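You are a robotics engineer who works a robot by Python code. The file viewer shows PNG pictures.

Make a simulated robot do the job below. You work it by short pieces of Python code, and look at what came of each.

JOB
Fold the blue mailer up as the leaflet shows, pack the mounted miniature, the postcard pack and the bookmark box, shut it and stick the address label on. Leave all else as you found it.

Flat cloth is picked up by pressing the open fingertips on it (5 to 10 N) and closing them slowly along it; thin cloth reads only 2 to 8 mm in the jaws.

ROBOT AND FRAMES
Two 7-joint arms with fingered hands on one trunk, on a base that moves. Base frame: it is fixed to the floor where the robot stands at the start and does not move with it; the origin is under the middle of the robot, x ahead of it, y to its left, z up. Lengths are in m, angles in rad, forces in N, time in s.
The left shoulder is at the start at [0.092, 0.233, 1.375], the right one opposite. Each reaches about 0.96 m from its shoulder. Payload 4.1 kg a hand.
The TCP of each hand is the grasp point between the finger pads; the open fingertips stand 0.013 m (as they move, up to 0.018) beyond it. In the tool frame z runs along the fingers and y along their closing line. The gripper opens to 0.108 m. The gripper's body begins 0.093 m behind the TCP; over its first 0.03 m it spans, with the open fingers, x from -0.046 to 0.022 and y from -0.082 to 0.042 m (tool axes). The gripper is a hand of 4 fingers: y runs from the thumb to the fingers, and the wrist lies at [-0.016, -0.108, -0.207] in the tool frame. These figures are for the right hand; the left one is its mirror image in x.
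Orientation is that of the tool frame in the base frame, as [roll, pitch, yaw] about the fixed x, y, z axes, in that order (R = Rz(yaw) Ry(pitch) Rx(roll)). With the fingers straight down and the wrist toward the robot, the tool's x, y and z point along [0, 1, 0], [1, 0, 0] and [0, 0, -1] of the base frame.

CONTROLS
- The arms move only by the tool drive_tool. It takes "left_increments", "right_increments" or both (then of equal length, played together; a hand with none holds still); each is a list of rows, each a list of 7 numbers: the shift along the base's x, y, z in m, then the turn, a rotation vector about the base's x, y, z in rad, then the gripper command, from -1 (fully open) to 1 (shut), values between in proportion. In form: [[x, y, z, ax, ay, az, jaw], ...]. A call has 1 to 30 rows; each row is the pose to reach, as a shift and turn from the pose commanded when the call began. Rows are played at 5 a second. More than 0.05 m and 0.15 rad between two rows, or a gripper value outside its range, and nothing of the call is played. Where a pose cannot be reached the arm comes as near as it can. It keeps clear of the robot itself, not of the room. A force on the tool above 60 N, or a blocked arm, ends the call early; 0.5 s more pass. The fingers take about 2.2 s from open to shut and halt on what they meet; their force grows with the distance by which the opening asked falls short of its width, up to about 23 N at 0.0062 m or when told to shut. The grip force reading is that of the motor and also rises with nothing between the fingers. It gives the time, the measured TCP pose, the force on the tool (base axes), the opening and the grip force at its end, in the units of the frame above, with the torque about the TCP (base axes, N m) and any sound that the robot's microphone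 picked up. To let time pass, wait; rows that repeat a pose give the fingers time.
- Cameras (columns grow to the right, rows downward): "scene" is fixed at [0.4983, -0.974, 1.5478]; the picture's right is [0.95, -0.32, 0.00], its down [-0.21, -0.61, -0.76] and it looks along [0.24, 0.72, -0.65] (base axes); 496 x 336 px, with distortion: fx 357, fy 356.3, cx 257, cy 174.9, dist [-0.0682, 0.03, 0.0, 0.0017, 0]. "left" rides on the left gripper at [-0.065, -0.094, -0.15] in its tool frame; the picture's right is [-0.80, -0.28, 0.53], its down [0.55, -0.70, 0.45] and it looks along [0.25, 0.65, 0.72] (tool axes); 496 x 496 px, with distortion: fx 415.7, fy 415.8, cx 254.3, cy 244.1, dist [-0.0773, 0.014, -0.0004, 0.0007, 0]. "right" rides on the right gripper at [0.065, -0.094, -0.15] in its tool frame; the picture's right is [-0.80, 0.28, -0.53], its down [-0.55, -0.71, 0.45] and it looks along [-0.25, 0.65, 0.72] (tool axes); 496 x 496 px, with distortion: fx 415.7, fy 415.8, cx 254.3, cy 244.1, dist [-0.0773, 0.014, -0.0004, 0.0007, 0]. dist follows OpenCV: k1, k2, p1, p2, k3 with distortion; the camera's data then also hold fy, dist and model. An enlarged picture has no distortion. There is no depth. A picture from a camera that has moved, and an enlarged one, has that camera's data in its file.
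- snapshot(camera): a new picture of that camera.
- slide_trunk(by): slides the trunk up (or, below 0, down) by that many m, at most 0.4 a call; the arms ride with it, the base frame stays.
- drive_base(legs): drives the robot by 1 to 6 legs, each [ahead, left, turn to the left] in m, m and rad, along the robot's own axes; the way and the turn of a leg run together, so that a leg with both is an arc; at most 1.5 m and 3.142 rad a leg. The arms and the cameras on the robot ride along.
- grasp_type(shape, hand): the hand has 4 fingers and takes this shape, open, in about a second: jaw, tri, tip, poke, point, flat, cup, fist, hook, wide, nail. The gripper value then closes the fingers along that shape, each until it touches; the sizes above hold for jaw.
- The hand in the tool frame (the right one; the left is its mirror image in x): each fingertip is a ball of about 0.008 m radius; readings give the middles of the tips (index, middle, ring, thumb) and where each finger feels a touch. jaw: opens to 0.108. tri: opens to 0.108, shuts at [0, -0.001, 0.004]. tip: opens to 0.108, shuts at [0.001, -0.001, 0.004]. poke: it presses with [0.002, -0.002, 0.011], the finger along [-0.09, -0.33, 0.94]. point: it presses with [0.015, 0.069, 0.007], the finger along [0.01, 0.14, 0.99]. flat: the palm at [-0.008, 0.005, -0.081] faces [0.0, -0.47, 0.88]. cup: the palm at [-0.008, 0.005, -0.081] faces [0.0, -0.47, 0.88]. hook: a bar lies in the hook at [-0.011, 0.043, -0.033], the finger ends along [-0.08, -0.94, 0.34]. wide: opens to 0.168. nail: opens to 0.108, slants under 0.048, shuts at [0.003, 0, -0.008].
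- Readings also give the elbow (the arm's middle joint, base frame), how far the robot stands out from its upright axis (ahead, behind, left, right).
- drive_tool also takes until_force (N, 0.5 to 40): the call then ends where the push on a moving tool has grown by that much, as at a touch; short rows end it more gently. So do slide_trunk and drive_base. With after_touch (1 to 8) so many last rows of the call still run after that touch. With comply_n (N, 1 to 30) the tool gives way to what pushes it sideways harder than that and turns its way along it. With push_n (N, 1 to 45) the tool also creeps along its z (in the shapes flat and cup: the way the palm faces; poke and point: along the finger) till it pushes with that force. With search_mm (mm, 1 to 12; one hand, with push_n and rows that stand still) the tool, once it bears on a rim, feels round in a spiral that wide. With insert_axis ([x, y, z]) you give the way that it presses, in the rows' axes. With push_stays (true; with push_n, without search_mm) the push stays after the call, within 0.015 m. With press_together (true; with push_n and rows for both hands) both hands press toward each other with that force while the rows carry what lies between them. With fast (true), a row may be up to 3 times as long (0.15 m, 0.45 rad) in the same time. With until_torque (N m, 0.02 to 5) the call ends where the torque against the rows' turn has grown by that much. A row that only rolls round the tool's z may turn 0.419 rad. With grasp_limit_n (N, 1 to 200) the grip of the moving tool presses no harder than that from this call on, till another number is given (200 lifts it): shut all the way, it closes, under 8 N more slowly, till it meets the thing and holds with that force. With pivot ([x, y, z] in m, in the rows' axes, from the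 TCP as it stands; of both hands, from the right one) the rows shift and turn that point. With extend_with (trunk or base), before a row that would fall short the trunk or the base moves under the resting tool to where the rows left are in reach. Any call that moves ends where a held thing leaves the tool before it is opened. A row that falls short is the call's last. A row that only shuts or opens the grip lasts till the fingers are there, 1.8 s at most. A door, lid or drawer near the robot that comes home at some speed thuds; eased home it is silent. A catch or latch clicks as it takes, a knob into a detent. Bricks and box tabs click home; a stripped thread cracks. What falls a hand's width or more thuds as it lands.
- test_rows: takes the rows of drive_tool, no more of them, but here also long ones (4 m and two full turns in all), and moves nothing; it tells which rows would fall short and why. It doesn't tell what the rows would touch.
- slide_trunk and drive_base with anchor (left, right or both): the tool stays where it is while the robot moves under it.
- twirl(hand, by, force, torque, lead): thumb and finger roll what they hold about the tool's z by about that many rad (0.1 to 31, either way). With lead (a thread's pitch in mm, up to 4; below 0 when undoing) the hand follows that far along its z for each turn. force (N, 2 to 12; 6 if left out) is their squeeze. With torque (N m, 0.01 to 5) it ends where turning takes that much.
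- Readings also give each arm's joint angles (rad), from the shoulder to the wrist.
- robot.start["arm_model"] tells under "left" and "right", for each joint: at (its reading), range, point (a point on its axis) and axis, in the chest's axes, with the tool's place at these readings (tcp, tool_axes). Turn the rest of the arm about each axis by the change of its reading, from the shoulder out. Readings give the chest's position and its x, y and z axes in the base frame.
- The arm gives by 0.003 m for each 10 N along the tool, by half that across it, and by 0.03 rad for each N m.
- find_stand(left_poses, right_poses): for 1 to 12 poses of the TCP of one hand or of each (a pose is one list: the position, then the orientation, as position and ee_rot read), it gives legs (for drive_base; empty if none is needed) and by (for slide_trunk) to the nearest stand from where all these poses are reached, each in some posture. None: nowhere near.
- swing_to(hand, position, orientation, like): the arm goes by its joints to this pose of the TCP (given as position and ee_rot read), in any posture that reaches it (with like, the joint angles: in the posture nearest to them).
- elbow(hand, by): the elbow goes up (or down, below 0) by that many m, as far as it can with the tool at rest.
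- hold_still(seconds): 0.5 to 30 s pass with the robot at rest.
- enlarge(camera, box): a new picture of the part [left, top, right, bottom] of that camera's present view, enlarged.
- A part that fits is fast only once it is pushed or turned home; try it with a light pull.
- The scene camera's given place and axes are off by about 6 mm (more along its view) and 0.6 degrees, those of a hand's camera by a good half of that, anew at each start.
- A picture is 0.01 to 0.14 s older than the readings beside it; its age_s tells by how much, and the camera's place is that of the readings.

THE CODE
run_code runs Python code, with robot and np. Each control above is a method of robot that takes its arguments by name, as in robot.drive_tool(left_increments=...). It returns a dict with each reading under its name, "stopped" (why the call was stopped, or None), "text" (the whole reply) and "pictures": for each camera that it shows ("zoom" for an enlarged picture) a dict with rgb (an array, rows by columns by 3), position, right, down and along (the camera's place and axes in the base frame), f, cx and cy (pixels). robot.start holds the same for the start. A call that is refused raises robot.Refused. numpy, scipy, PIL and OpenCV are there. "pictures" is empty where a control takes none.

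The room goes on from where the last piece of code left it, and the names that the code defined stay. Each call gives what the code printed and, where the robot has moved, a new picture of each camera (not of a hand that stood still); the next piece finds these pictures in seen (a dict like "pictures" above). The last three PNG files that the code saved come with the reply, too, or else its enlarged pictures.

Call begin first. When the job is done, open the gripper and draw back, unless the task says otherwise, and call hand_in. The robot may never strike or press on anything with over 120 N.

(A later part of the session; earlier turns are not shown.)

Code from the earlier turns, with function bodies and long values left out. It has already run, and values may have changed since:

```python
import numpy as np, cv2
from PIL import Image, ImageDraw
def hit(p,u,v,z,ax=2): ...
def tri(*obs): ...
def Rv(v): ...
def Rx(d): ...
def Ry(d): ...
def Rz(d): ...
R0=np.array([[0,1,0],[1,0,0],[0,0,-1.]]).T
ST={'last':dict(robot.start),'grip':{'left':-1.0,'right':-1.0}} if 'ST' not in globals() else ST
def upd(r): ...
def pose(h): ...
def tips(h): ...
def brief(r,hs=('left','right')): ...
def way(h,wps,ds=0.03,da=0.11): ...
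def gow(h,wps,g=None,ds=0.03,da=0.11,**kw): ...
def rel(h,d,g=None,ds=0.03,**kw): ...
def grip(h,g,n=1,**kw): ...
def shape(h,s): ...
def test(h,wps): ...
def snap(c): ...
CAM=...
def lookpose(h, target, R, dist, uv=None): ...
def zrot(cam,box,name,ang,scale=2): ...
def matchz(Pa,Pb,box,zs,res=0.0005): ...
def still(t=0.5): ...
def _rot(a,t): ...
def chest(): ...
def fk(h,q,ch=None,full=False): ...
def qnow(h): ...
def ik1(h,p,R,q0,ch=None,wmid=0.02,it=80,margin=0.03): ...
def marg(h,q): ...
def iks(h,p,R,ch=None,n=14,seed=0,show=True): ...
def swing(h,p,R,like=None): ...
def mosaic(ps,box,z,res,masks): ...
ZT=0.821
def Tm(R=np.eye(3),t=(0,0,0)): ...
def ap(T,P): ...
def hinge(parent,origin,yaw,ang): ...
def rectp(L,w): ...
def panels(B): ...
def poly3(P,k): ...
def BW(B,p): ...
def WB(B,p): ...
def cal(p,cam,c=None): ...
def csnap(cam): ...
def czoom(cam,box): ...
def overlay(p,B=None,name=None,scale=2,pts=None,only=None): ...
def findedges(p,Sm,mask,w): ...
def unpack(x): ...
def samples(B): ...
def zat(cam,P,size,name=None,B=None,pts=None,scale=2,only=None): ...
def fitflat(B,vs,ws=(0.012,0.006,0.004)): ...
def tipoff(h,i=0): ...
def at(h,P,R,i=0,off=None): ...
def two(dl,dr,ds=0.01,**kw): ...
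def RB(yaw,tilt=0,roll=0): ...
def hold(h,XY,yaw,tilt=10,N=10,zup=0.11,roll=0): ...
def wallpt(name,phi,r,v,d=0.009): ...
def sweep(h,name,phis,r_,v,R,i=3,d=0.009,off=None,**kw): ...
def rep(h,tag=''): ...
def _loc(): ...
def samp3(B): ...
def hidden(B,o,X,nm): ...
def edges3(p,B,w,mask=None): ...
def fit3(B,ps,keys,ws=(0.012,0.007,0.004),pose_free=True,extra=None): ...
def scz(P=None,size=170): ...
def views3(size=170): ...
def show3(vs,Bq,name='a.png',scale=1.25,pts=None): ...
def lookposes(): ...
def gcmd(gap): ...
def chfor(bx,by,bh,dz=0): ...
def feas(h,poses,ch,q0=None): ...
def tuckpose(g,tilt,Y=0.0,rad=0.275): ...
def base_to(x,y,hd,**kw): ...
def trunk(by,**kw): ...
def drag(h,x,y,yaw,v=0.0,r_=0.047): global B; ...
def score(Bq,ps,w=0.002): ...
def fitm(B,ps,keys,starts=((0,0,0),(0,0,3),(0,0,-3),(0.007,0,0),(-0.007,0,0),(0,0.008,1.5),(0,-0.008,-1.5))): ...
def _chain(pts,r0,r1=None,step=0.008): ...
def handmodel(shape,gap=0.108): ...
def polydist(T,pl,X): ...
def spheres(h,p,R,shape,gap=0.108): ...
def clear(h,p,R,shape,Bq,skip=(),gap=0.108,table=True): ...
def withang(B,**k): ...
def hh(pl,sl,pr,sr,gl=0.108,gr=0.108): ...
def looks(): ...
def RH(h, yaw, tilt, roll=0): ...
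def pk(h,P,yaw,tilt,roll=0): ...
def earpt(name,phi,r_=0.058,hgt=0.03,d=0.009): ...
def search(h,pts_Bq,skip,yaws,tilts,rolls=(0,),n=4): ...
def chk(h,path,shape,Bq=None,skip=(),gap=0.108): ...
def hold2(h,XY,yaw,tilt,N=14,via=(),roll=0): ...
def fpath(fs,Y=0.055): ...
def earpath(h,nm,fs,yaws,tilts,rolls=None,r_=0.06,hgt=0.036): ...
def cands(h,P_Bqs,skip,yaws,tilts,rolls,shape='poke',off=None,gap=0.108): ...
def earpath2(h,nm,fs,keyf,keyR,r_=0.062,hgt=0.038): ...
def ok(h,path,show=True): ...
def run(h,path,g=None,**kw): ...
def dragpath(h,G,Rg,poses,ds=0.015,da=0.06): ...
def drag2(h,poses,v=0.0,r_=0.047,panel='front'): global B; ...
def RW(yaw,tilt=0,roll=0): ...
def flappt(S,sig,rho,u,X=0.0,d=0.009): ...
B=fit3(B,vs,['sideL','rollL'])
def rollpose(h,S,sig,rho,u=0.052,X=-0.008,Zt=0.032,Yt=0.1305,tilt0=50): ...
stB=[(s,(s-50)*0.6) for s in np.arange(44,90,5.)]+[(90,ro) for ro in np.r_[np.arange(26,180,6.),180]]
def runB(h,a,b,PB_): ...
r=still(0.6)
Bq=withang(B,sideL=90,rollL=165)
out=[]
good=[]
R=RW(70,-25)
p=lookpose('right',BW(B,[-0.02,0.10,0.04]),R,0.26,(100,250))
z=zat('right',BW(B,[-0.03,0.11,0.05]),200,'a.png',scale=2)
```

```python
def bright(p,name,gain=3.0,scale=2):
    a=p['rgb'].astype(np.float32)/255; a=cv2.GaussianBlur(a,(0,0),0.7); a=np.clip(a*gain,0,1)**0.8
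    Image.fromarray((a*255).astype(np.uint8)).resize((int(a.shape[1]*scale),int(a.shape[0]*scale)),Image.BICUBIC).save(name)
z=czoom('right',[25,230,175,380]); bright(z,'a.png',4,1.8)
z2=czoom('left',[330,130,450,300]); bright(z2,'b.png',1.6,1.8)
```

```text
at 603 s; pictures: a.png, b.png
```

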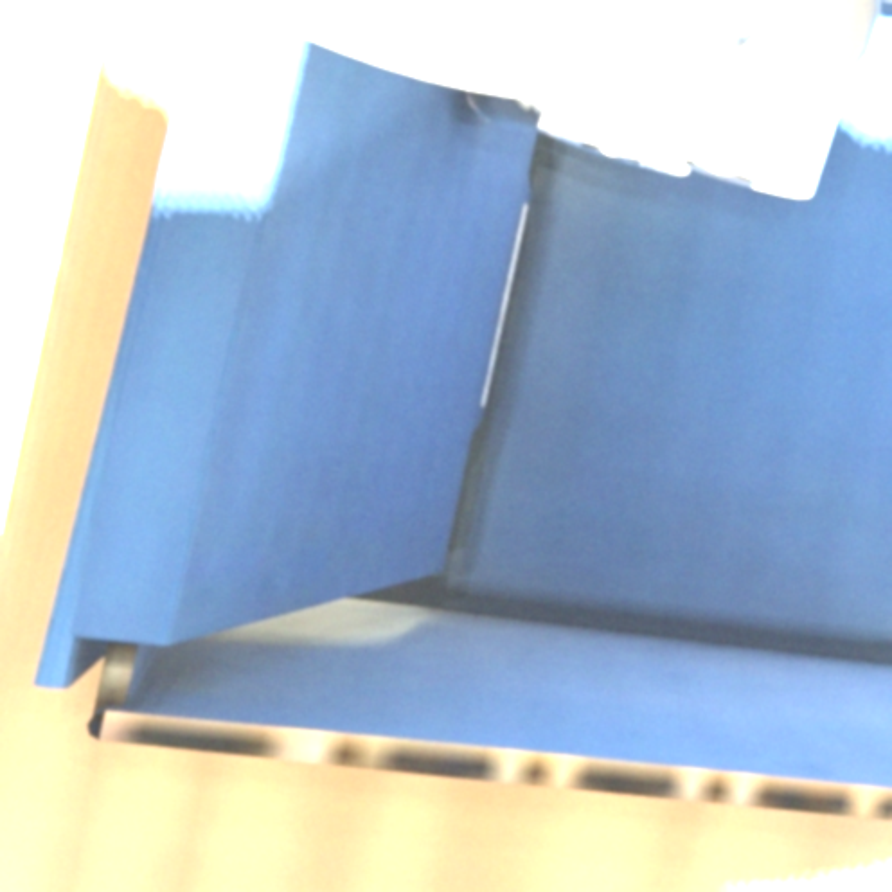

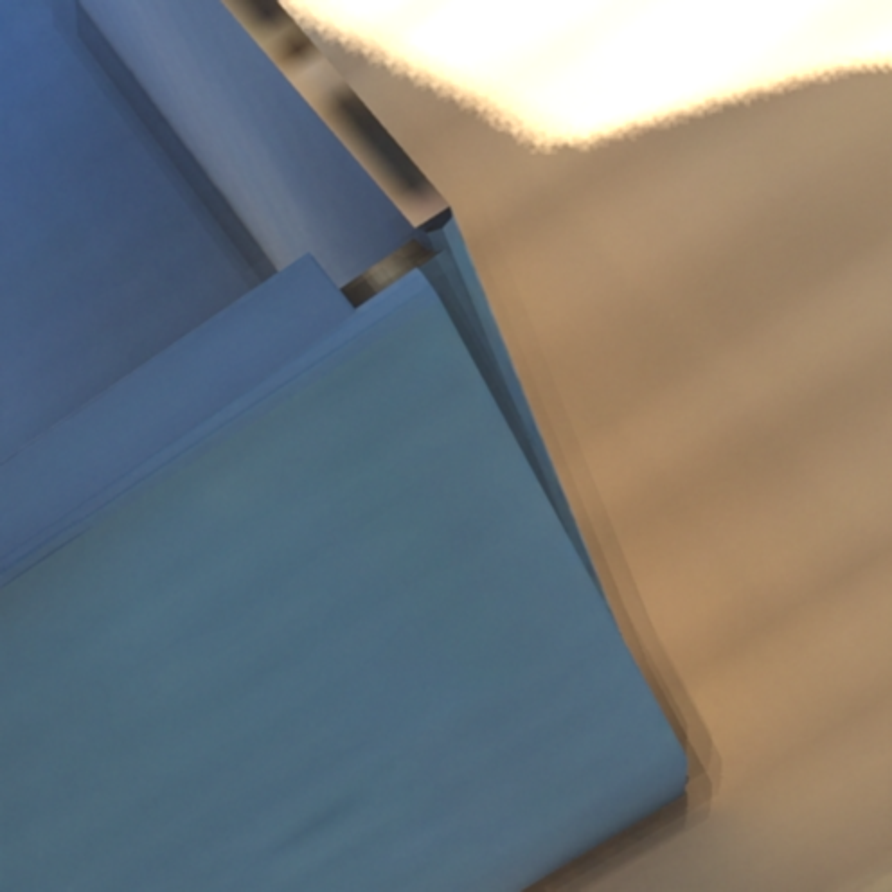

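```python
s=1.8
for nm,a,b in (('strip inner',(172,645),(312,255)),('strip outer',(75,638),(355,308)),('side top',(38,685),(428,272)),('front top in',(104,712),(415,228)),('front top out',(100,738),(448,210))):
    X,e=tri((z,a[0]/s,a[1]/s),(z2,b[0]/s,b[1]/s)); print(nm,WB(B,X),e)
for nm,a in (('flap corner',(442,574)),('tab a',(484,407)),('tab b',(526,205))): print(nm,WB(B,hit(z,a[0]/s,a[1]/s,ZT+0.003)))
print('side bottom',WB(B,hit(z2,686/s,792/s,ZT)))
```

```text
strip inner [-0.0772  0.1135  0.0762] [0.0016, 0.0016]
strip outer [-0.0772  0.1206  0.078 ] [0.0016, 0.0016]
side top [-0.0814  0.1223  0.079 ] [0.0013, 0.0013]
front top in [-0.0829  0.1173  0.0771] [0.0016, 0.0016]
front top out [-0.0851  0.1171  0.0766] [0.0016, 0.0016]
flap corner [-0.0764  0.0912  0.003 ]
tab a [-0.057   0.0905  0.003 ]
tab b [-0.0331  0.0907  0.003 ]
side bottom [-0.0783  0.122   0.    ]
at 603 s; pictures: none, as the robot has not moved
```

```python
for k in range(5):
    r=upd(robot.drive_tool(left_increments=[[0,0,0.0015,0,0,0,0.9]]*3)); ST['grip']['left']=0.9
    print(r['stopped'],r['left_position'],r['left_finger_gap'],r['left_finger_force'],r.get('left_mean force'),[l for l in r['text'].split('\n') if 'ound' in l or 'click' in l or 'hear' in l])
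    if r['left_finger_gap']<0.012: break
z=czoom('right',[25,230,175,380]); bright(z,'a.png',4,1.3)
```

```text
None [0.517, 0.1748, 0.8562] 0.0205 22.8 [0.28, -0.62, 2.81] []
None [0.5162, 0.177, 0.8565] 0.0204 23.2 [0.25, 0.02, 0.67] []
None [0.5154, 0.1749, 0.859] 0.0204 23.5 [0.17, -0.07, 0.59] []
None [0.5156, 0.1751, 0.8594] 0.0204 22.9 [0.49, 0.09, -0.25] []
None [0.5163, 0.1755, 0.8605] 0.0204 22.9 [0.04, 0.11, 0.05] []
at 609 s; pictures: scene, left, a.png
```

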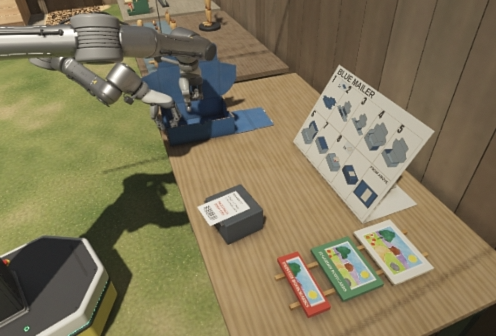

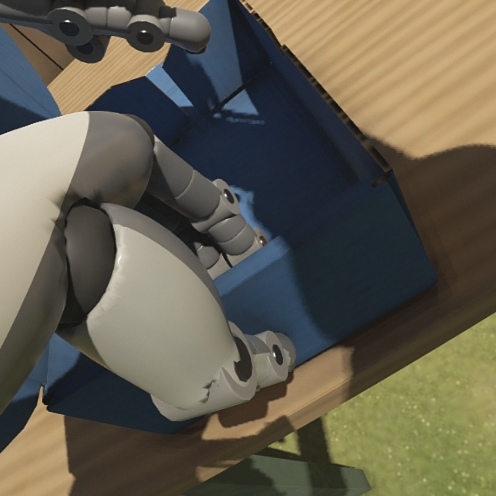

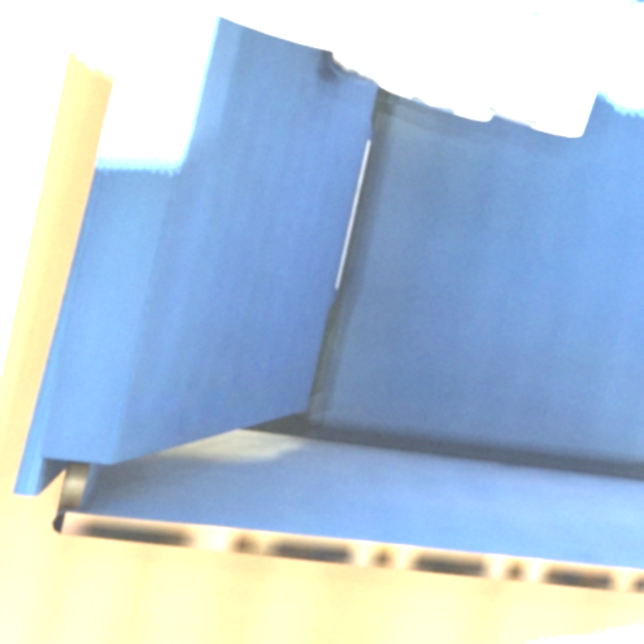

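```python
def raw(h,rows,**kw):
    r=upd(robot.drive_tool(**{h+'_increments':[[float(a) for a in x] for x in rows]},**kw)); ST['grip'][h]=float(rows[-1][6])
    extra=[l for l in r['text'].split('\n') if any(w in l for w in ('sound','click','heard','microphone'))]
    print(h,'stop',(r['stopped'] or '')[:70],np.array(r[h+'_position']),'gap',r[h+'_finger_gap'],'gf',r[h+'_finger_force'],'F',r.get(h+'_mean force',r[h+'_force']),extra); return r
raw('left',[[0,0,-0.003,0,0,0,0.9]]*2)
d=Rz(B['yaw'])@np.array([0,-0.006,0])
raw('left',[[d[0]*k/3,d[1]*k/3,0,0,0,0,gcmd(0.034)] for k in (1,2,3,3)])
raw('left',[[0,0,-0.018*k/6,0,0,0,gcmd(0.034)] for k in (1,2,3,4,5,6,6)])
print(WB(B,tips('left')),ST['last'].get('left_touch'))
```

```text
left stop  [0.5153 0.1752 0.859 ] gap 0.0204 gf 22.9 F [-0.2, 0.7, 0.4] []
left stop  [0.5213 0.175  0.8563] gap 0.0396 gf 0.0 F [0.7, -0.4, 0.8] []
left stop  [0.52   0.1753 0.8406] gap 0.0332 gf 0.0 F [0.8, -0.5, 0.9] []
[[-0.0145  0.0874  0.0158]
 [ 0.002   0.0855  0.0154]
 [ 0.0204  0.0849  0.0193]
 [-0.0042  0.1353  0.0169]] [[-0.0079, 0.0181, 0.0071], None, None, None]
at 613 s; pictures: scene, left
```

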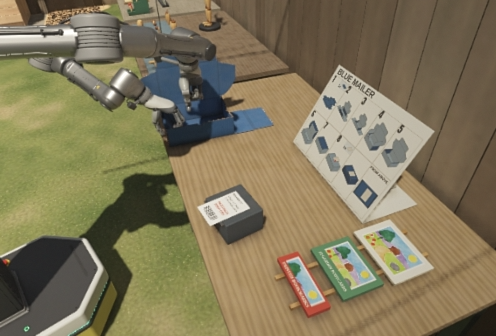

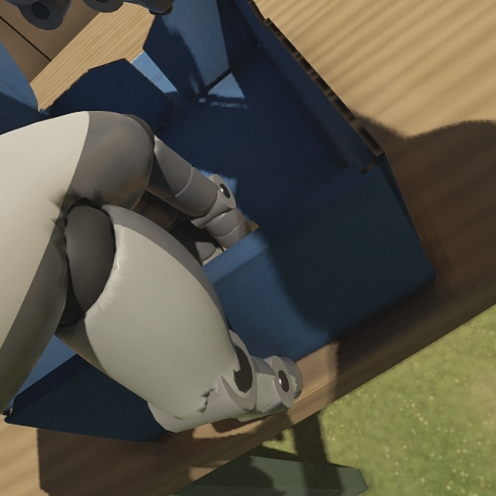

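```python
r=raw('left',[[0,0,-0.002,0,0,0,1.0]]*4)
r=still(1.0); brief(r,('left',)); print(WB(B,tips('left')))
z=czoom('right',[25,230,175,380]); bright(z,'a.png',4,1.3)
```

```text
left stop  [0.5204 0.175  0.8388] gap 0.0225 gf 23.3 F [-0.29, -0.1, 0.17] []
t=615.4 stop=None
  l p=[0.5205 0.1752 0.8388] e=[179.8   0.   91.1] F=[-0.1 -0.7  0.4] gap=0.0134 gf=22.7
  | left_mean force: [-0.22, 0.17, 0.0]
  | left_touch: [[-0.0088, 0.008, 0.0038], [0.0086, 0.0072, 0.0029], [0.027, 0.0064, -0.0014], [-0.0005, -0.0014, 0.0013]]
  | right_mean force: [0.08, 0.16, 0.04]
[[-0.0155  0.097   0.0148]
 [ 0.0028  0.0969  0.0145]
 [ 0.0197  0.0965  0.0188]
 [-0.0078  0.1171  0.0173]]
at 615 s; pictures: scene, left, a.png
```

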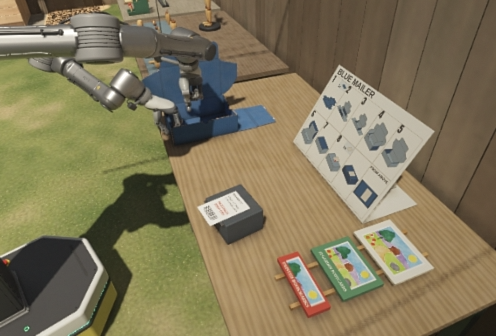

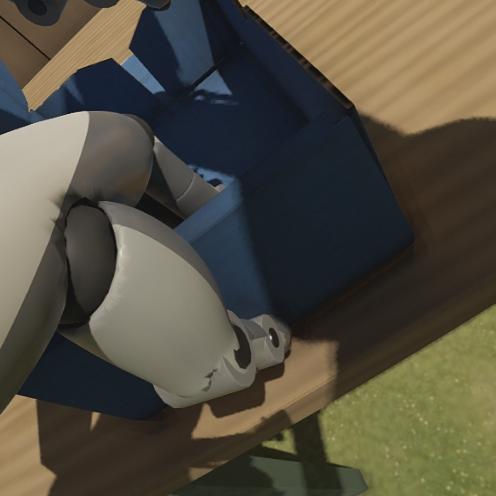

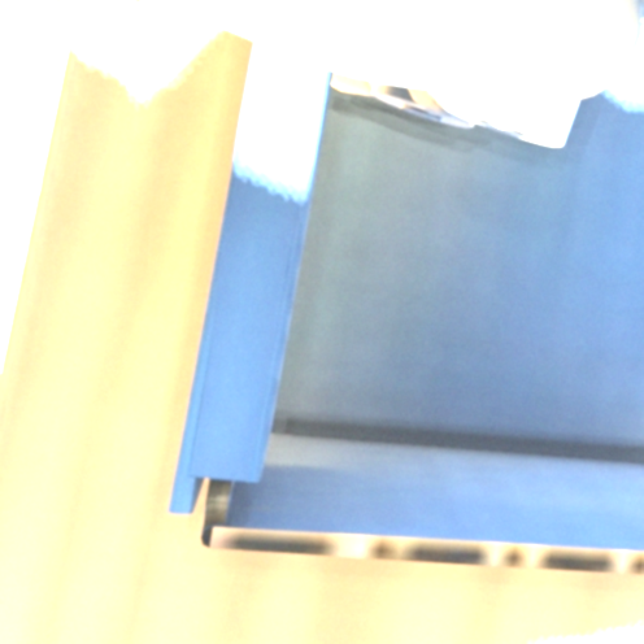

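```python
r=still(1.0); print(r['text'][:900]); print([k for k in r.keys()])
raw('left',[[0,0,0,0,0,0,gcmd(0.035)]]*3)
raw('left',[[0,0,0.02*k,0,0,0,gcmd(0.035)] for k in (1,2,3,4,5)])
run('left',way('left',[([0.50,0.17,1.02],RW(-10,-5))])); still()
B['ang'].update(sideL=90,rollL=180,front=88,back=88); B['x']+=0.012
vs=views3(200); B=fitm(B,vs,['front','back','lid','sideL']); show3(vs,B)
```

```text
t: 616.4
left_position: [0.5205, 0.175, 0.8389]
left_ee_rot: [3.14, 0.002, 1.59]
left_force: [-0.2, -0.2, 0.4]
left_mean force: [-0.05, 0.02, -0.06]
left_torque: [-0.03, 0.05, 0.02]
left_finger_gap: 0.0118
left_finger_force: 22.9
left_shape: jaw
left_fingertips: [[-0.0085, 0.0128, 0.0036], [0.01, 0.0118, 0.0028], [0.0266, 0.012, -0.0012], [-0.0011, -0.008, 0.0007]]
left_touch: [[-0.0089, 0.008, 0.003], [0.0101, 0.0078, 0.0028], [0.0274, 0.006, -0.0013], [-0.0015, -0.0024, 0.0007]]
left_joint angles: [1.058, -0.005, -1.377, 1.121, 0.421, -1.045, 1.215]
left_elbow: [0.1534, 0.4103, 1.0966]
right_position: [0.6013, 0.1307, 0.9443]
right_ee_rot: [-2.711, 0.003, 2.789]
right_force: [-0.6, -1.0, -0.1]
right_mean force: [0.13, 0.0, -0.14]
right_torque: [-0.03, 0.01, -0.02]
right_finger_gap: 0.0
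right_finger_force: 0.0
right_shape: poke
right_fingertips: [[0.0024, -0.0003, 0.0029], [-0.01, -0.00
['stopped', 'text', 't', 'left_position', 'left_ee_rot', 'left_force', 'left_mean force', 'left_torque', 'left_finger_gap', 'left_finger_force', 'left_shape', 'left_fingertips', 'left_touch', 'left_joint angles', 'left_elbow', 'right_position', 'right_ee_rot', 'right_force', 'right_mean force', 'right_torque', 'right_finger_gap', 'right_finger_force', 'right_shape', 'right_fingertips', 'right_joint angles', 'right_elbow', 'trunk travel left (down, up)', 'robot x, y, heading', 'stands out', 'chest position', 'chest axes', 'pictures']
left stop  [0.5205 0.1751 0.839 ] gap 0.0337 gf 0.1 F [-0.12, 0.01, -0.37] ['heard: click, click']
left stop  [0.5196 0.1778 0.939 ] gap 0.0337 gf 0.1 F [-1.3, 0.8, -0.7] []
fit x=0.6359(0.0003) y=0.1903(0.0004) yaw=93.5(0.2) front=88.9(0.9) back=89.1(0.8) lid=6.4(1.2) sideL=92.0(0.4) n [56, 9, 29] med 0.5mm
score 32 36 pose 0.6359 0.1903 93.5
at 621 s; pictures: scene, left, a.png
```

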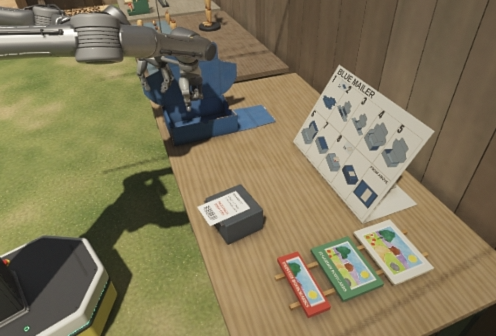

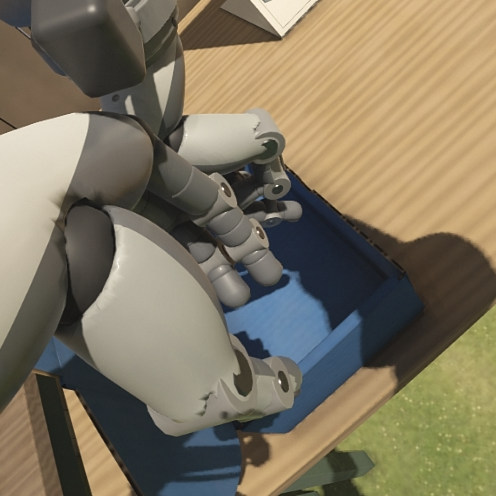

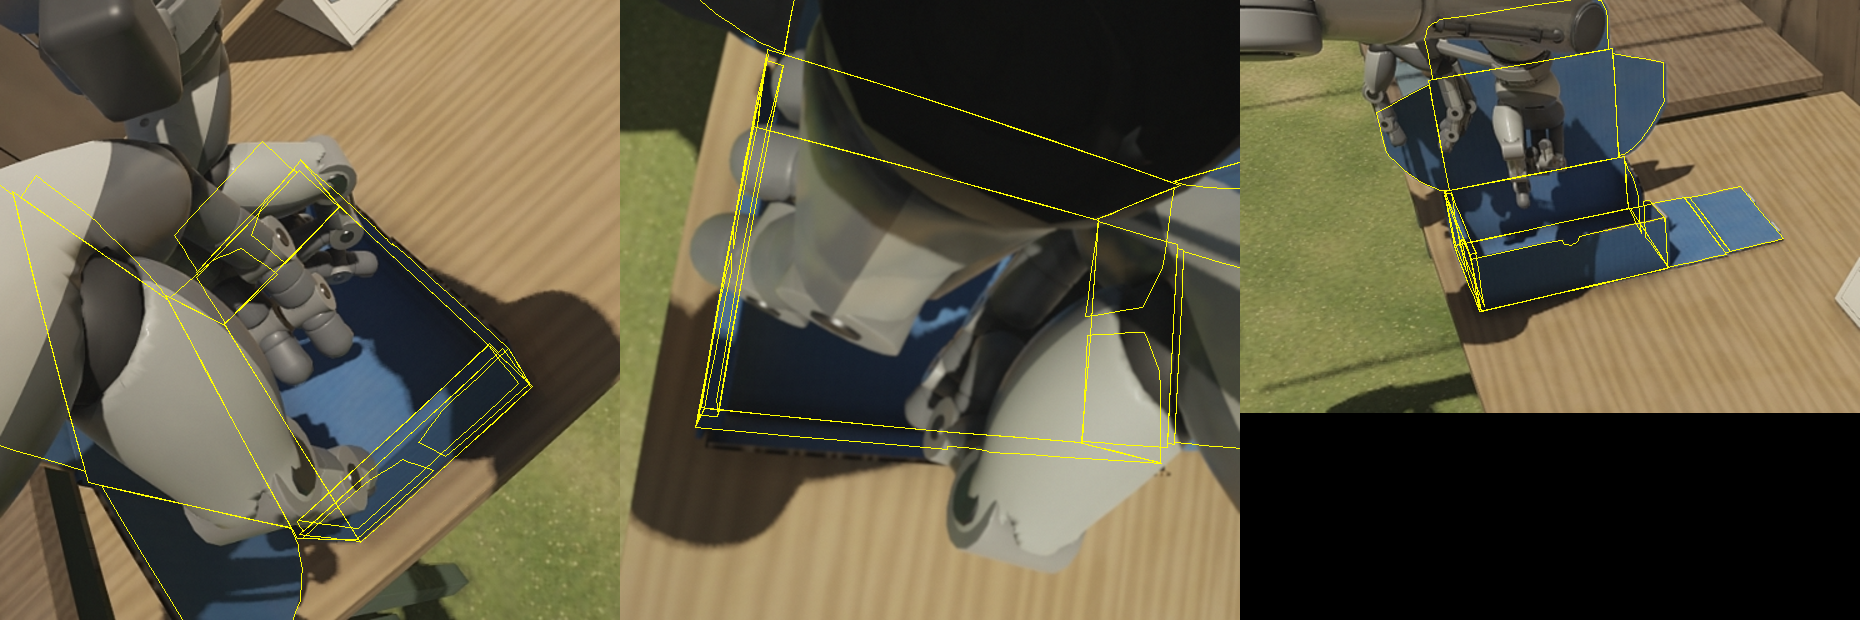

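```python
run('left',way('left',[([0.36,0.19,1.02],RW(-5,0)),([0.34,0.42,1.05],RW(-15,0))]))
run('right',way('right',[([0.56,0.0,1.0],RW(55,-5))])); shape('right','jaw'); still()
vs=views3(200); B=fitm(B,vs,['front','back','lid']); show3(vs,B)
```

```text
right jaw [[0.0078, 0.0563, 0.0048], [-0.0105, 0.0579, 0.005], [-0.0284, 0.0544, 0.0004], [-0.007, -0.0581, 0.0024]] None
fit x=0.6391(0.0002) y=0.1873(0.0002) yaw=94.2(0.1) front=88.9(0.6) back=92.6(0.5) lid=0.9(0.9) n [43, 70, 32] med 0.5mm
score 36 40 pose 0.6391 0.1873 94.2
at 628 s; pictures: scene, right, left, a.png
```

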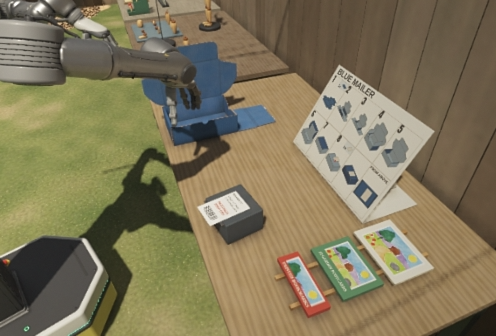

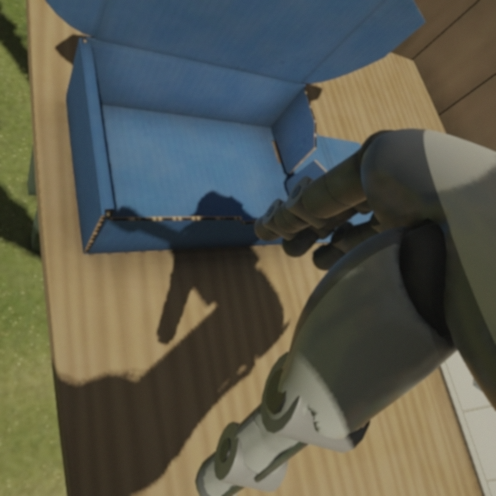

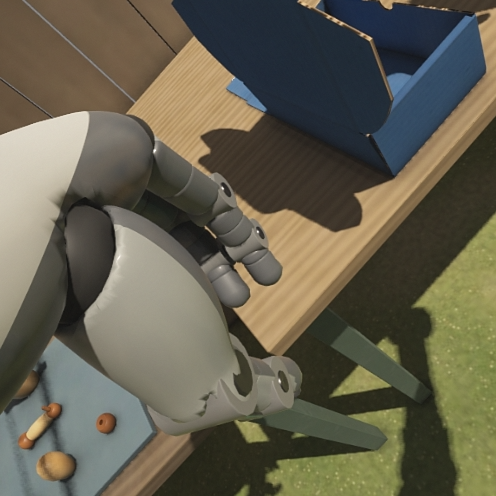

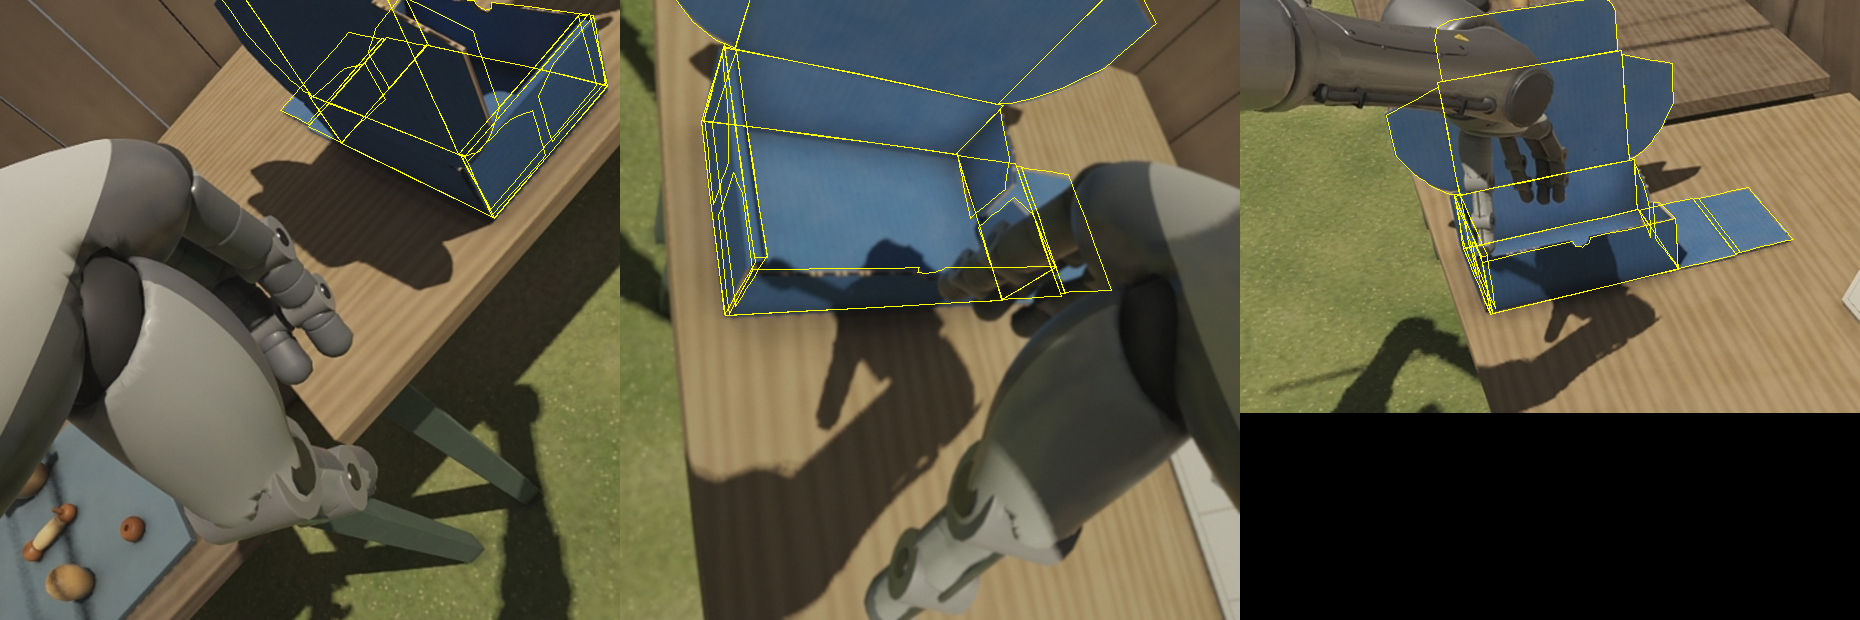

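```python
B['ang'].update(front=89,back=90,lid=5,efL=90,ebL=90)
drag2('right',[(0.63,0.19,-3)])
run('right',way('right',[([0.45,0.0,1.02],RW(10,0)),([0.42,-0.08,1.02],RW(20,-5))]))
base_to(-0.16,0.25,-15,anchor='both')
run('left',way('left',[(BW(B,[-0.14,0.14,0.20]),RW(-25,-5))])); still()
vs=views3(200); B=fitm(B,vs,['front','back','lid','efR','ebR']); show3(vs,B)
```

```text
clear (0.0611, 'oth', 'front')
gap 0.0 [[0.0084, -0.0024, 0.0036], [-0.0098, -0.0026, 0.0037], [-0.0283, -0.0036, 0.0009], [0.0006, -0.0049, 0.0033]]
[-0.3, -0.5, 1.6] [ 1.314  0.806 -1.913  1.754  0.586 -1.145  2.166]
base [-0.1609, 0.2522, 0.096] None
fit x=0.6248(0.0002) y=0.1871(0.0003) yaw=-6.5(0.1) front=85.9(0.3) back=91.2(0.9) lid=4.5(1.4) efR=103.1(0.9) ebR=95.8(0.6) n [84, 64, 33] med 0.7mm
score 37 64 pose 0.6248 0.1871 -6.5
at 657 s; pictures: scene, right, left, a.png
```

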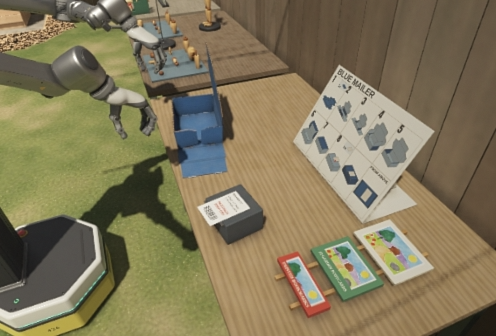

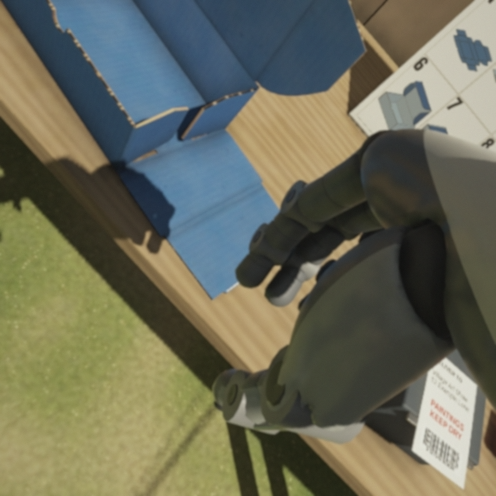

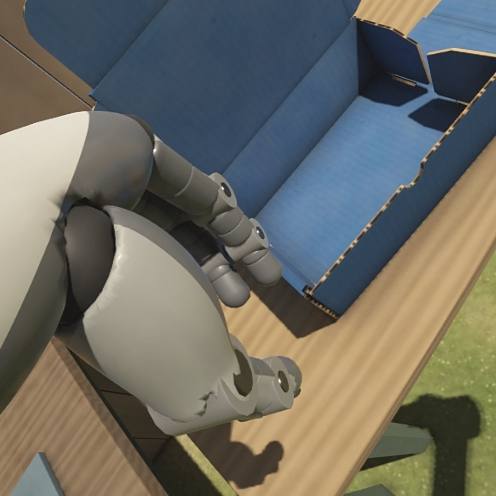

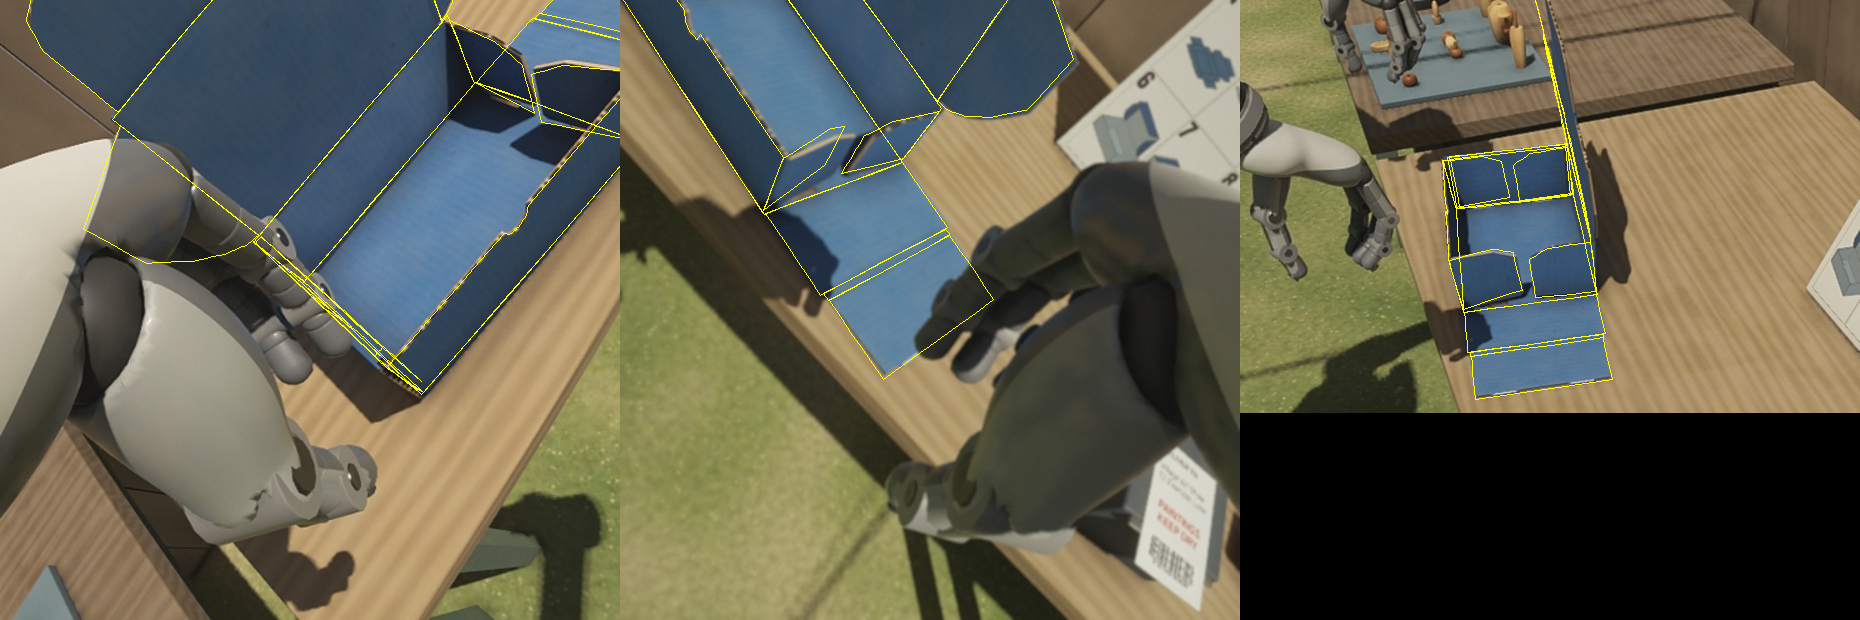

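```python
B['ang'].update(front=87,back=90,lid=5,efR=90,ebR=93)
run('right',way('right',[([0.33,-0.14,1.02],RW(10,0))]))
run('left',way('left',[([0.45,0.42,1.05],RW(-25,0))]))
base_to(-0.16,0.26,-18); brief(ST['last']); print(qnow('left'),qnow('right'))
drag2('left',[(0.634,0.19,-87)])
```

```text
base [-0.1608, 0.2635, -0.308] None
t=663.6 stop=None
  l p=[0.4672 0.1765 1.0511] e=[-179.6    0.1   41.8] F=[0.4 0.5 0.4] gap=0.0336 gf=0.1
  r p=[ 0.1337 -0.292   1.023 ] e=[-179.9    0.1   77.1] F=[-0.2  0.  -0.9] gap=0.0404 gf=0.1
[ 0.962  0.883 -0.974  2.114  0.845 -1.262  0.831] [ 1.21   1.937 -1.934  2.403  0.354 -0.513  1.405]
clear (0.0691, 'ttip', 'front')
gap 0.0002 [[-0.0091, 0.0011, 0.0041], [0.0087, -0.0003, 0.0033], [0.0289, -0.0004, 0.0004], [-0.0013, -0.0017, 0.0029]]
[0.0, -0.2, 3.0] [ 1.054  0.761 -1.157  1.016  1.991 -0.887 -1.061]
at 678 s; pictures: scene, right, left
```

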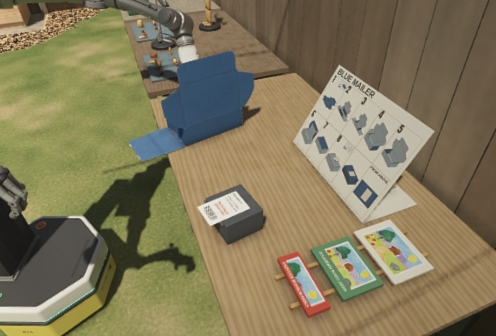

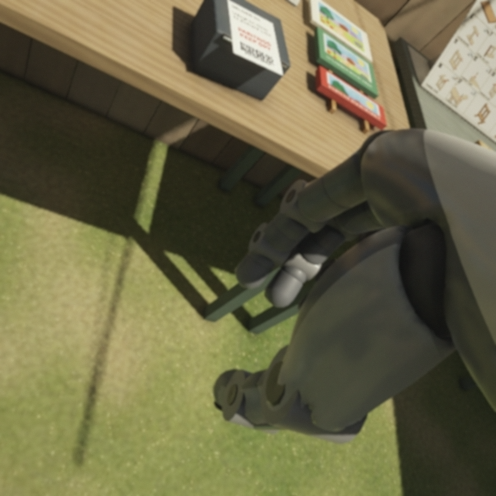

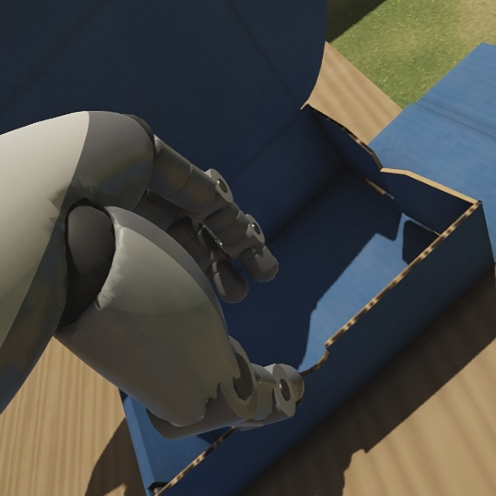

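```python
run('left',way('left',[([0.57,0.36,1.0],RW(-55,-5))])); shape('left','poke')
run('right',way('right',[([0.25,-0.05,1.0],RW(0,5)),([0.33,0.16,0.98],RW(0,5))])); shape('right','nail'); grip('right',0.15,2); still()
vs=views3(200); B=fitm(B,vs,['front','back','lid','efR','ebR']); show3(vs,B); print(qnow('left'),qnow('right'))
```

```text
left poke [[-0.0021, 0.0058, 0.0053], [0.0101, -0.0037, -0.0456], [0.0273, -0.008, -0.0528], [-0.0073, 0.0014, -0.0411]] None
right nail [[0.0007, 0.0597, 0.004], [-0.01, -0.0047, -0.0476], [-0.028, -0.0072, -0.0543], [-0.0075, -0.0602, 0.0015]] None
t=689.5 stop=None
  r p=[0.3304 0.1596 0.9802] e=[175.2  -0.1  89.9] F=[ 0.9 -0.1 -1. ] gap=0.0475 gf=0.0
  | left_mean force: [0.09, 0.03, -0.06]
  | right_mean force: [0.14, -0.15, 0.1]
fit x=0.6380(0.0009) y=0.1932(0.0004) yaw=-73.7(0.2) front=86.7(0.4) back=96.7(1.1) lid=-4.0(1.7) efR=90.0(25.0) ebR=93.0(25.0) n [27, 26, 24] med 0.5mm
score 7 27 pose 0.6380 0.1932 -73.7
[ 1.234  1.269 -1.506  1.833  1.379 -0.634  0.269] [ 1.548  0.538 -1.962  2.25   0.396 -1.318  2.122]
at 690 s; pictures: scene, right, left, a.png
```

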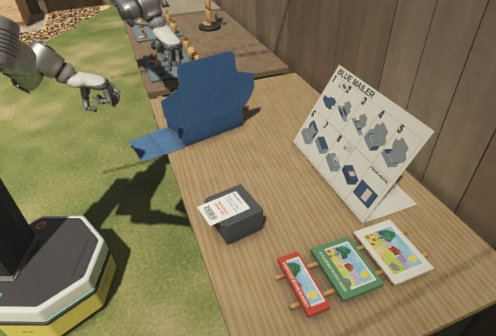

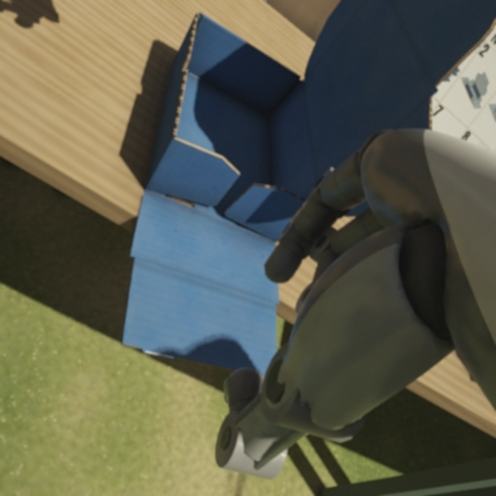

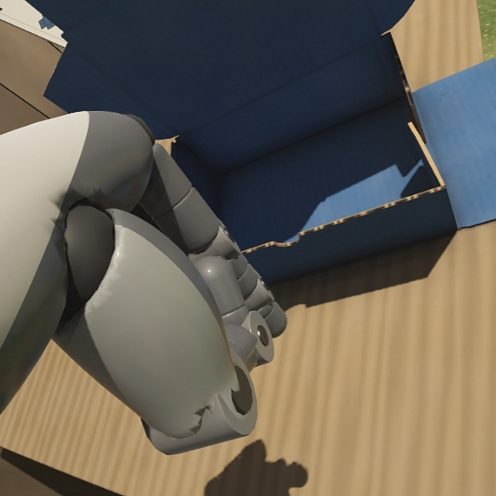

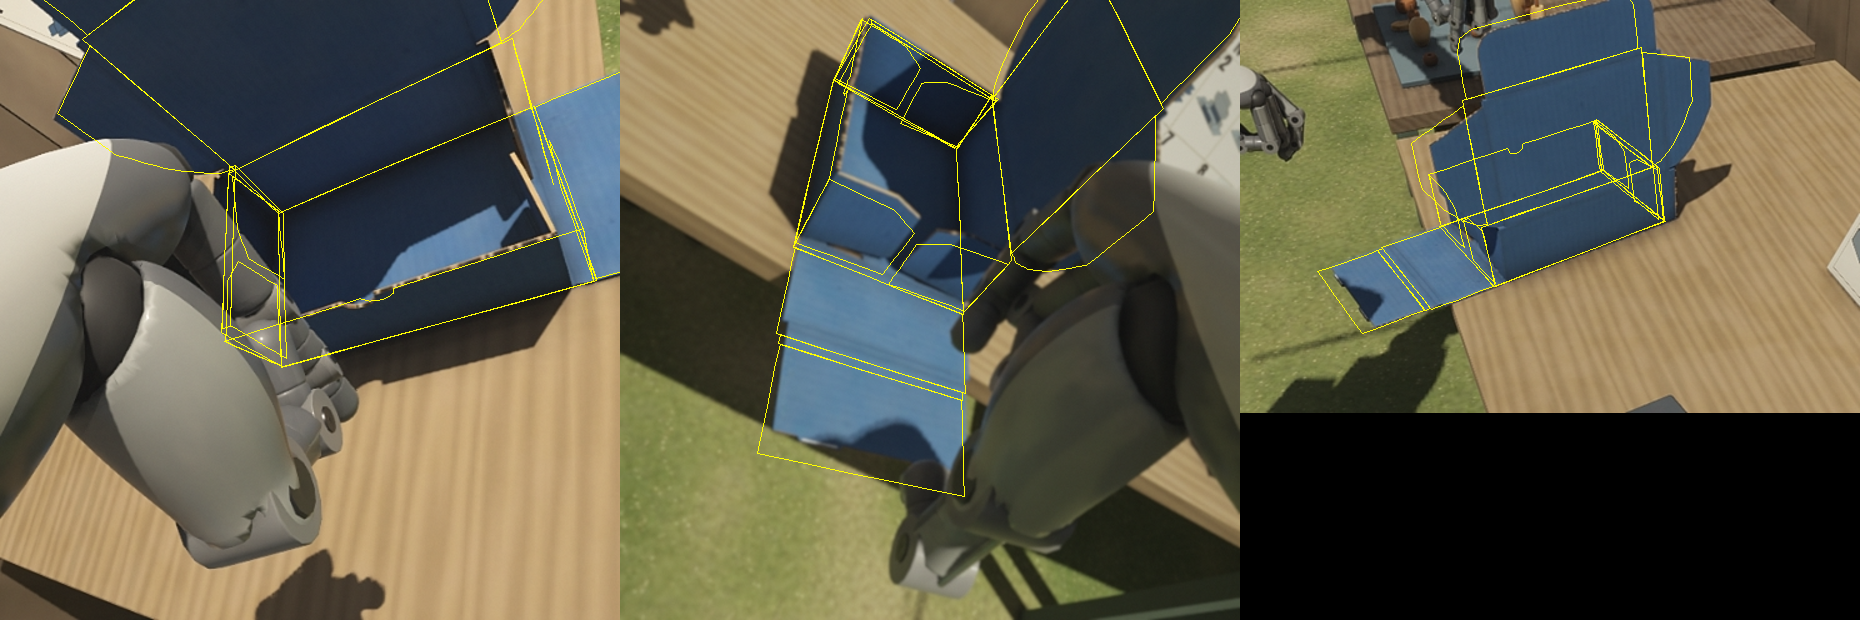

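```python
q=BW(B,[0,0.016,0]); B.update(x=q[0],y=q[1]); B['ang'].update(front=87,back=90,lid=4)
B=fitm(B,vs,['front','back','lid','efR','ebR']); show3(vs,B)
```

```text
fit x=0.6533(0.0004) y=0.1984(0.0004) yaw=-73.0(0.1) front=86.7(0.4) back=85.8(1.1) lid=7.6(1.6) efR=88.1(1.9) ebR=93.0(25.0) n [32, 43, 56] med 0.7mm
score 38 37 pose 0.6533 0.1984 -73.0
at 690 s; pictures: a.png
```

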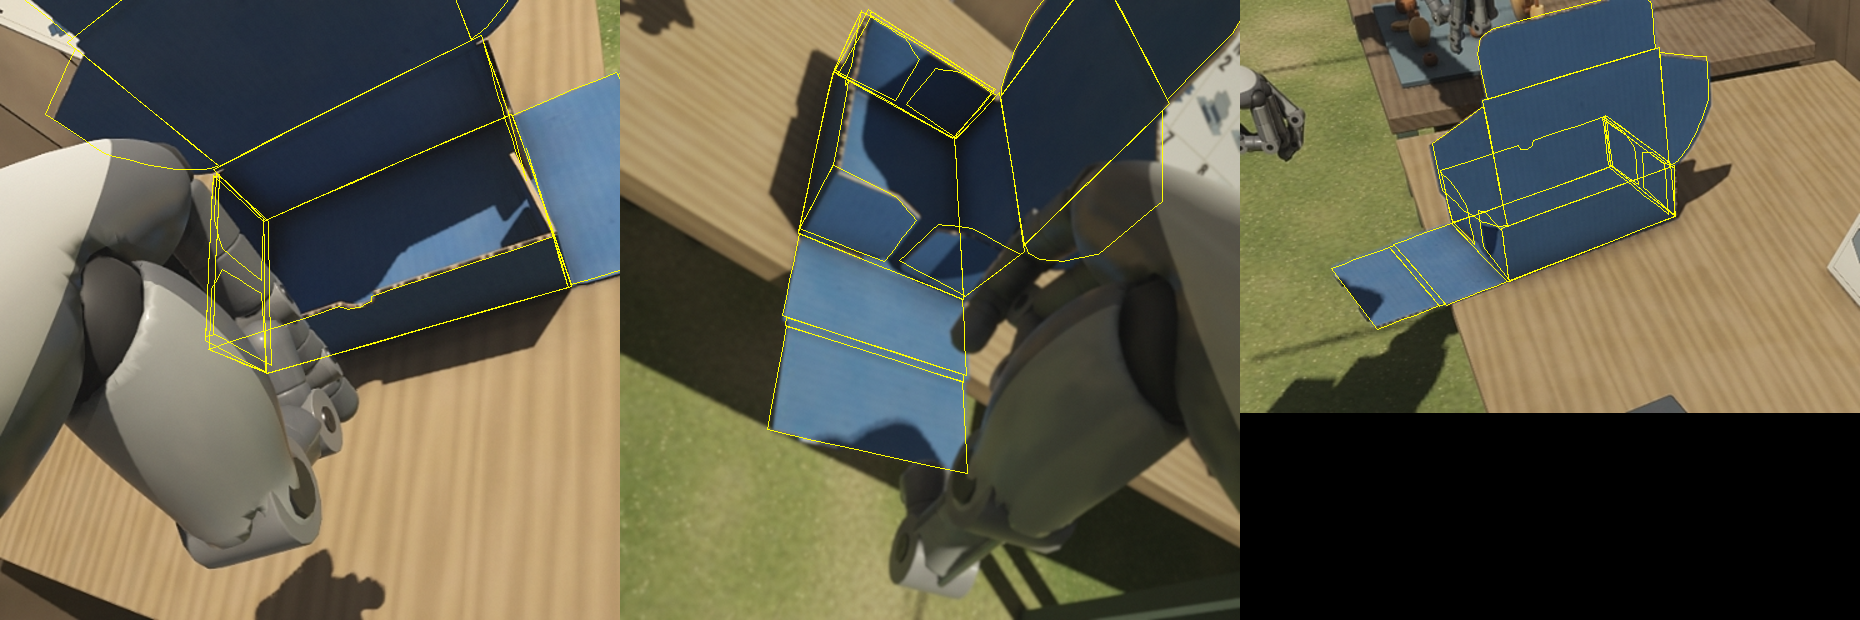

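```python
B['ang'].update(front=87,back=88,lid=5.5,efR=90,ebR=92)
print(feas('left',[pk('left',BW(B,[0.006,0.04,0.01]),-18,3)],chest(),qnow('left')))
hold2('left',(0.006,0.04),-18,3,14,via=[(-0.10,0.04,0.17),(-0.01,0.04,0.13)])
TO=tipoff('right',3)
st=[(s,min(26,s*0.87)) for s in np.r_[np.arange(-4,86,4.),88]]+[(90,28),(90,34)]
pa=[];cs=[]
for s,ro in st:
    P,Bq=flappt('R',s,max(ro,0),0.060,-0.012); pr_=at('right',P,RH('right',90,35),off=TO); pa.append(pr_)
    cs.append(clear('right',*pr_,'nail',Bq,skip=[('ttip','rollR')],gap=0.046))
print(min(cs),min(hh(pose('left'),'poke',p,'nail',gr=0.046) for p in pa))
app=way('right',[at('right',BW(B,[-0.012,-0.35,0.08]),RH('right',90,35),off=TO),at('right',BW(B,[-0.012,-0.35,-0.022]),RH('right',90,35),off=TO),pa[0]],ds=0.02)
print(chk('right',app,'nail',gap=0.046),ok('right',app+pa))
```

```text
['0.69/j4']
approach clearance (0.0119, 'itip', 'table')
hold left [0.009  0.0367 0.0103] [-1.12, 1.28, 11.73]
(0.0021, 'th', 'rollR') 0.024
(0.0028, 'itip', 'rollR') True
at 698 s; pictures: scene, left
```

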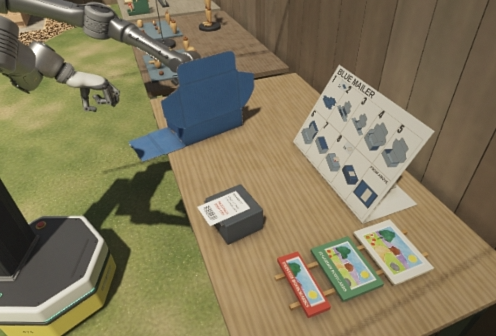

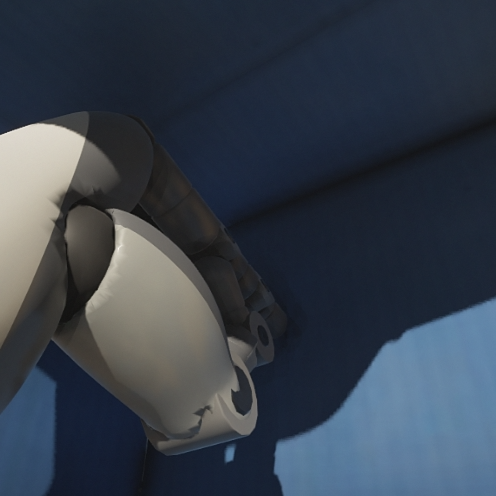

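```python
run('right',app+pa[1:]); r=still(1.5); print(r['right_mean force'],r['left_mean force'],r.get('right_touch'),qnow('right'))
vs=views3(200); show3(vs,withang(B,sideR=90,rollR=34),'b.png')
back=[at('right',flappt('R',s,ro,0.060,-0.012)[0],RH('right',90,35),off=TO) for s,ro in ((88,26),(80,20),(72,15),(64,10),(56,5),(48,0),(42,0))]
run('right',back); rel('right',Rz(B['yaw'])@np.array([0,-0.04,0.03]),quiet=True); shape('right','jaw'); still()
B['ang'].update(sideR=55,rollR=3)
PB=[rollpose('right','R',s,max(ro,0),Zt=0.026,u=0.056) for s,ro in stB]
for (s,ro),(pr_,gap,Bq,th) in list(zip(stB,PB))[::4]:
    print(s,round(ro),'tilt %.0f gap %.3f'%(th,gap),clear('right',*pr_,'jaw',Bq,skip=[('itip','rollR'),('oth','rollR'),('ttip','*')],gap=gap),hh(pose('left'),'poke',pr_,'jaw',gr=gap))
app=way('right',[(PB[0][0][0]+Rz(B['yaw'])@np.array([0,-0.02,0]),PB[0][0][1]),PB[0][0]],ds=0.02)
print(ok('right',app+[p[0] for p in PB]))
```

```text
[-0.89, -0.81, 0.88] [1.97, -1.31, 6.73] [None, None, None, [0.0035, -0.0282, -0.0001]] [ 1.4    0.34  -1.934  1.279 -0.379 -0.654  2.302]
right jaw [[0.0082, 0.058, 0.0045], [-0.0099, 0.0534, 0.0041], [-0.0298, 0.0573, 0.0007], [-0.0072, -0.0604, 0.0019]] None
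44.0 -4 tilt 50 gap 0.084 (0.0001, 'idx', 'rollR') 0.1623
64.0 8 tilt 50 gap 0.084 (0.0103, 'idx', 'rollR') 0.1108
84.0 20 tilt 50 gap 0.084 (0.0199, 'idx', 'rollR') 0.0562
90 38 tilt 49 gap 0.084 (0.0231, 'idx', 'rollR') 0.036
90 62 tilt 46 gap 0.084 (0.0229, 'idx', 'rollR') 0.0331
90 86 tilt 44 gap 0.084 (0.0194, 'idx', 'rollR') 0.0382
90 110 tilt 33 gap 0.071 (0.0165, 'idx', 'rollR') 0.0427
90 134 tilt 21 gap 0.053 (0.0141, 'idx', 'rollR') 0.0433
90 158 tilt 8 gap 0.032 (0.012, 'idx', 'rollR') 0.0371
90 180 tilt -4 gap 0.012 (0.0037, 'oth', 'ebR') 0.0345
True
at 714 s; pictures: scene, right, b.png
```

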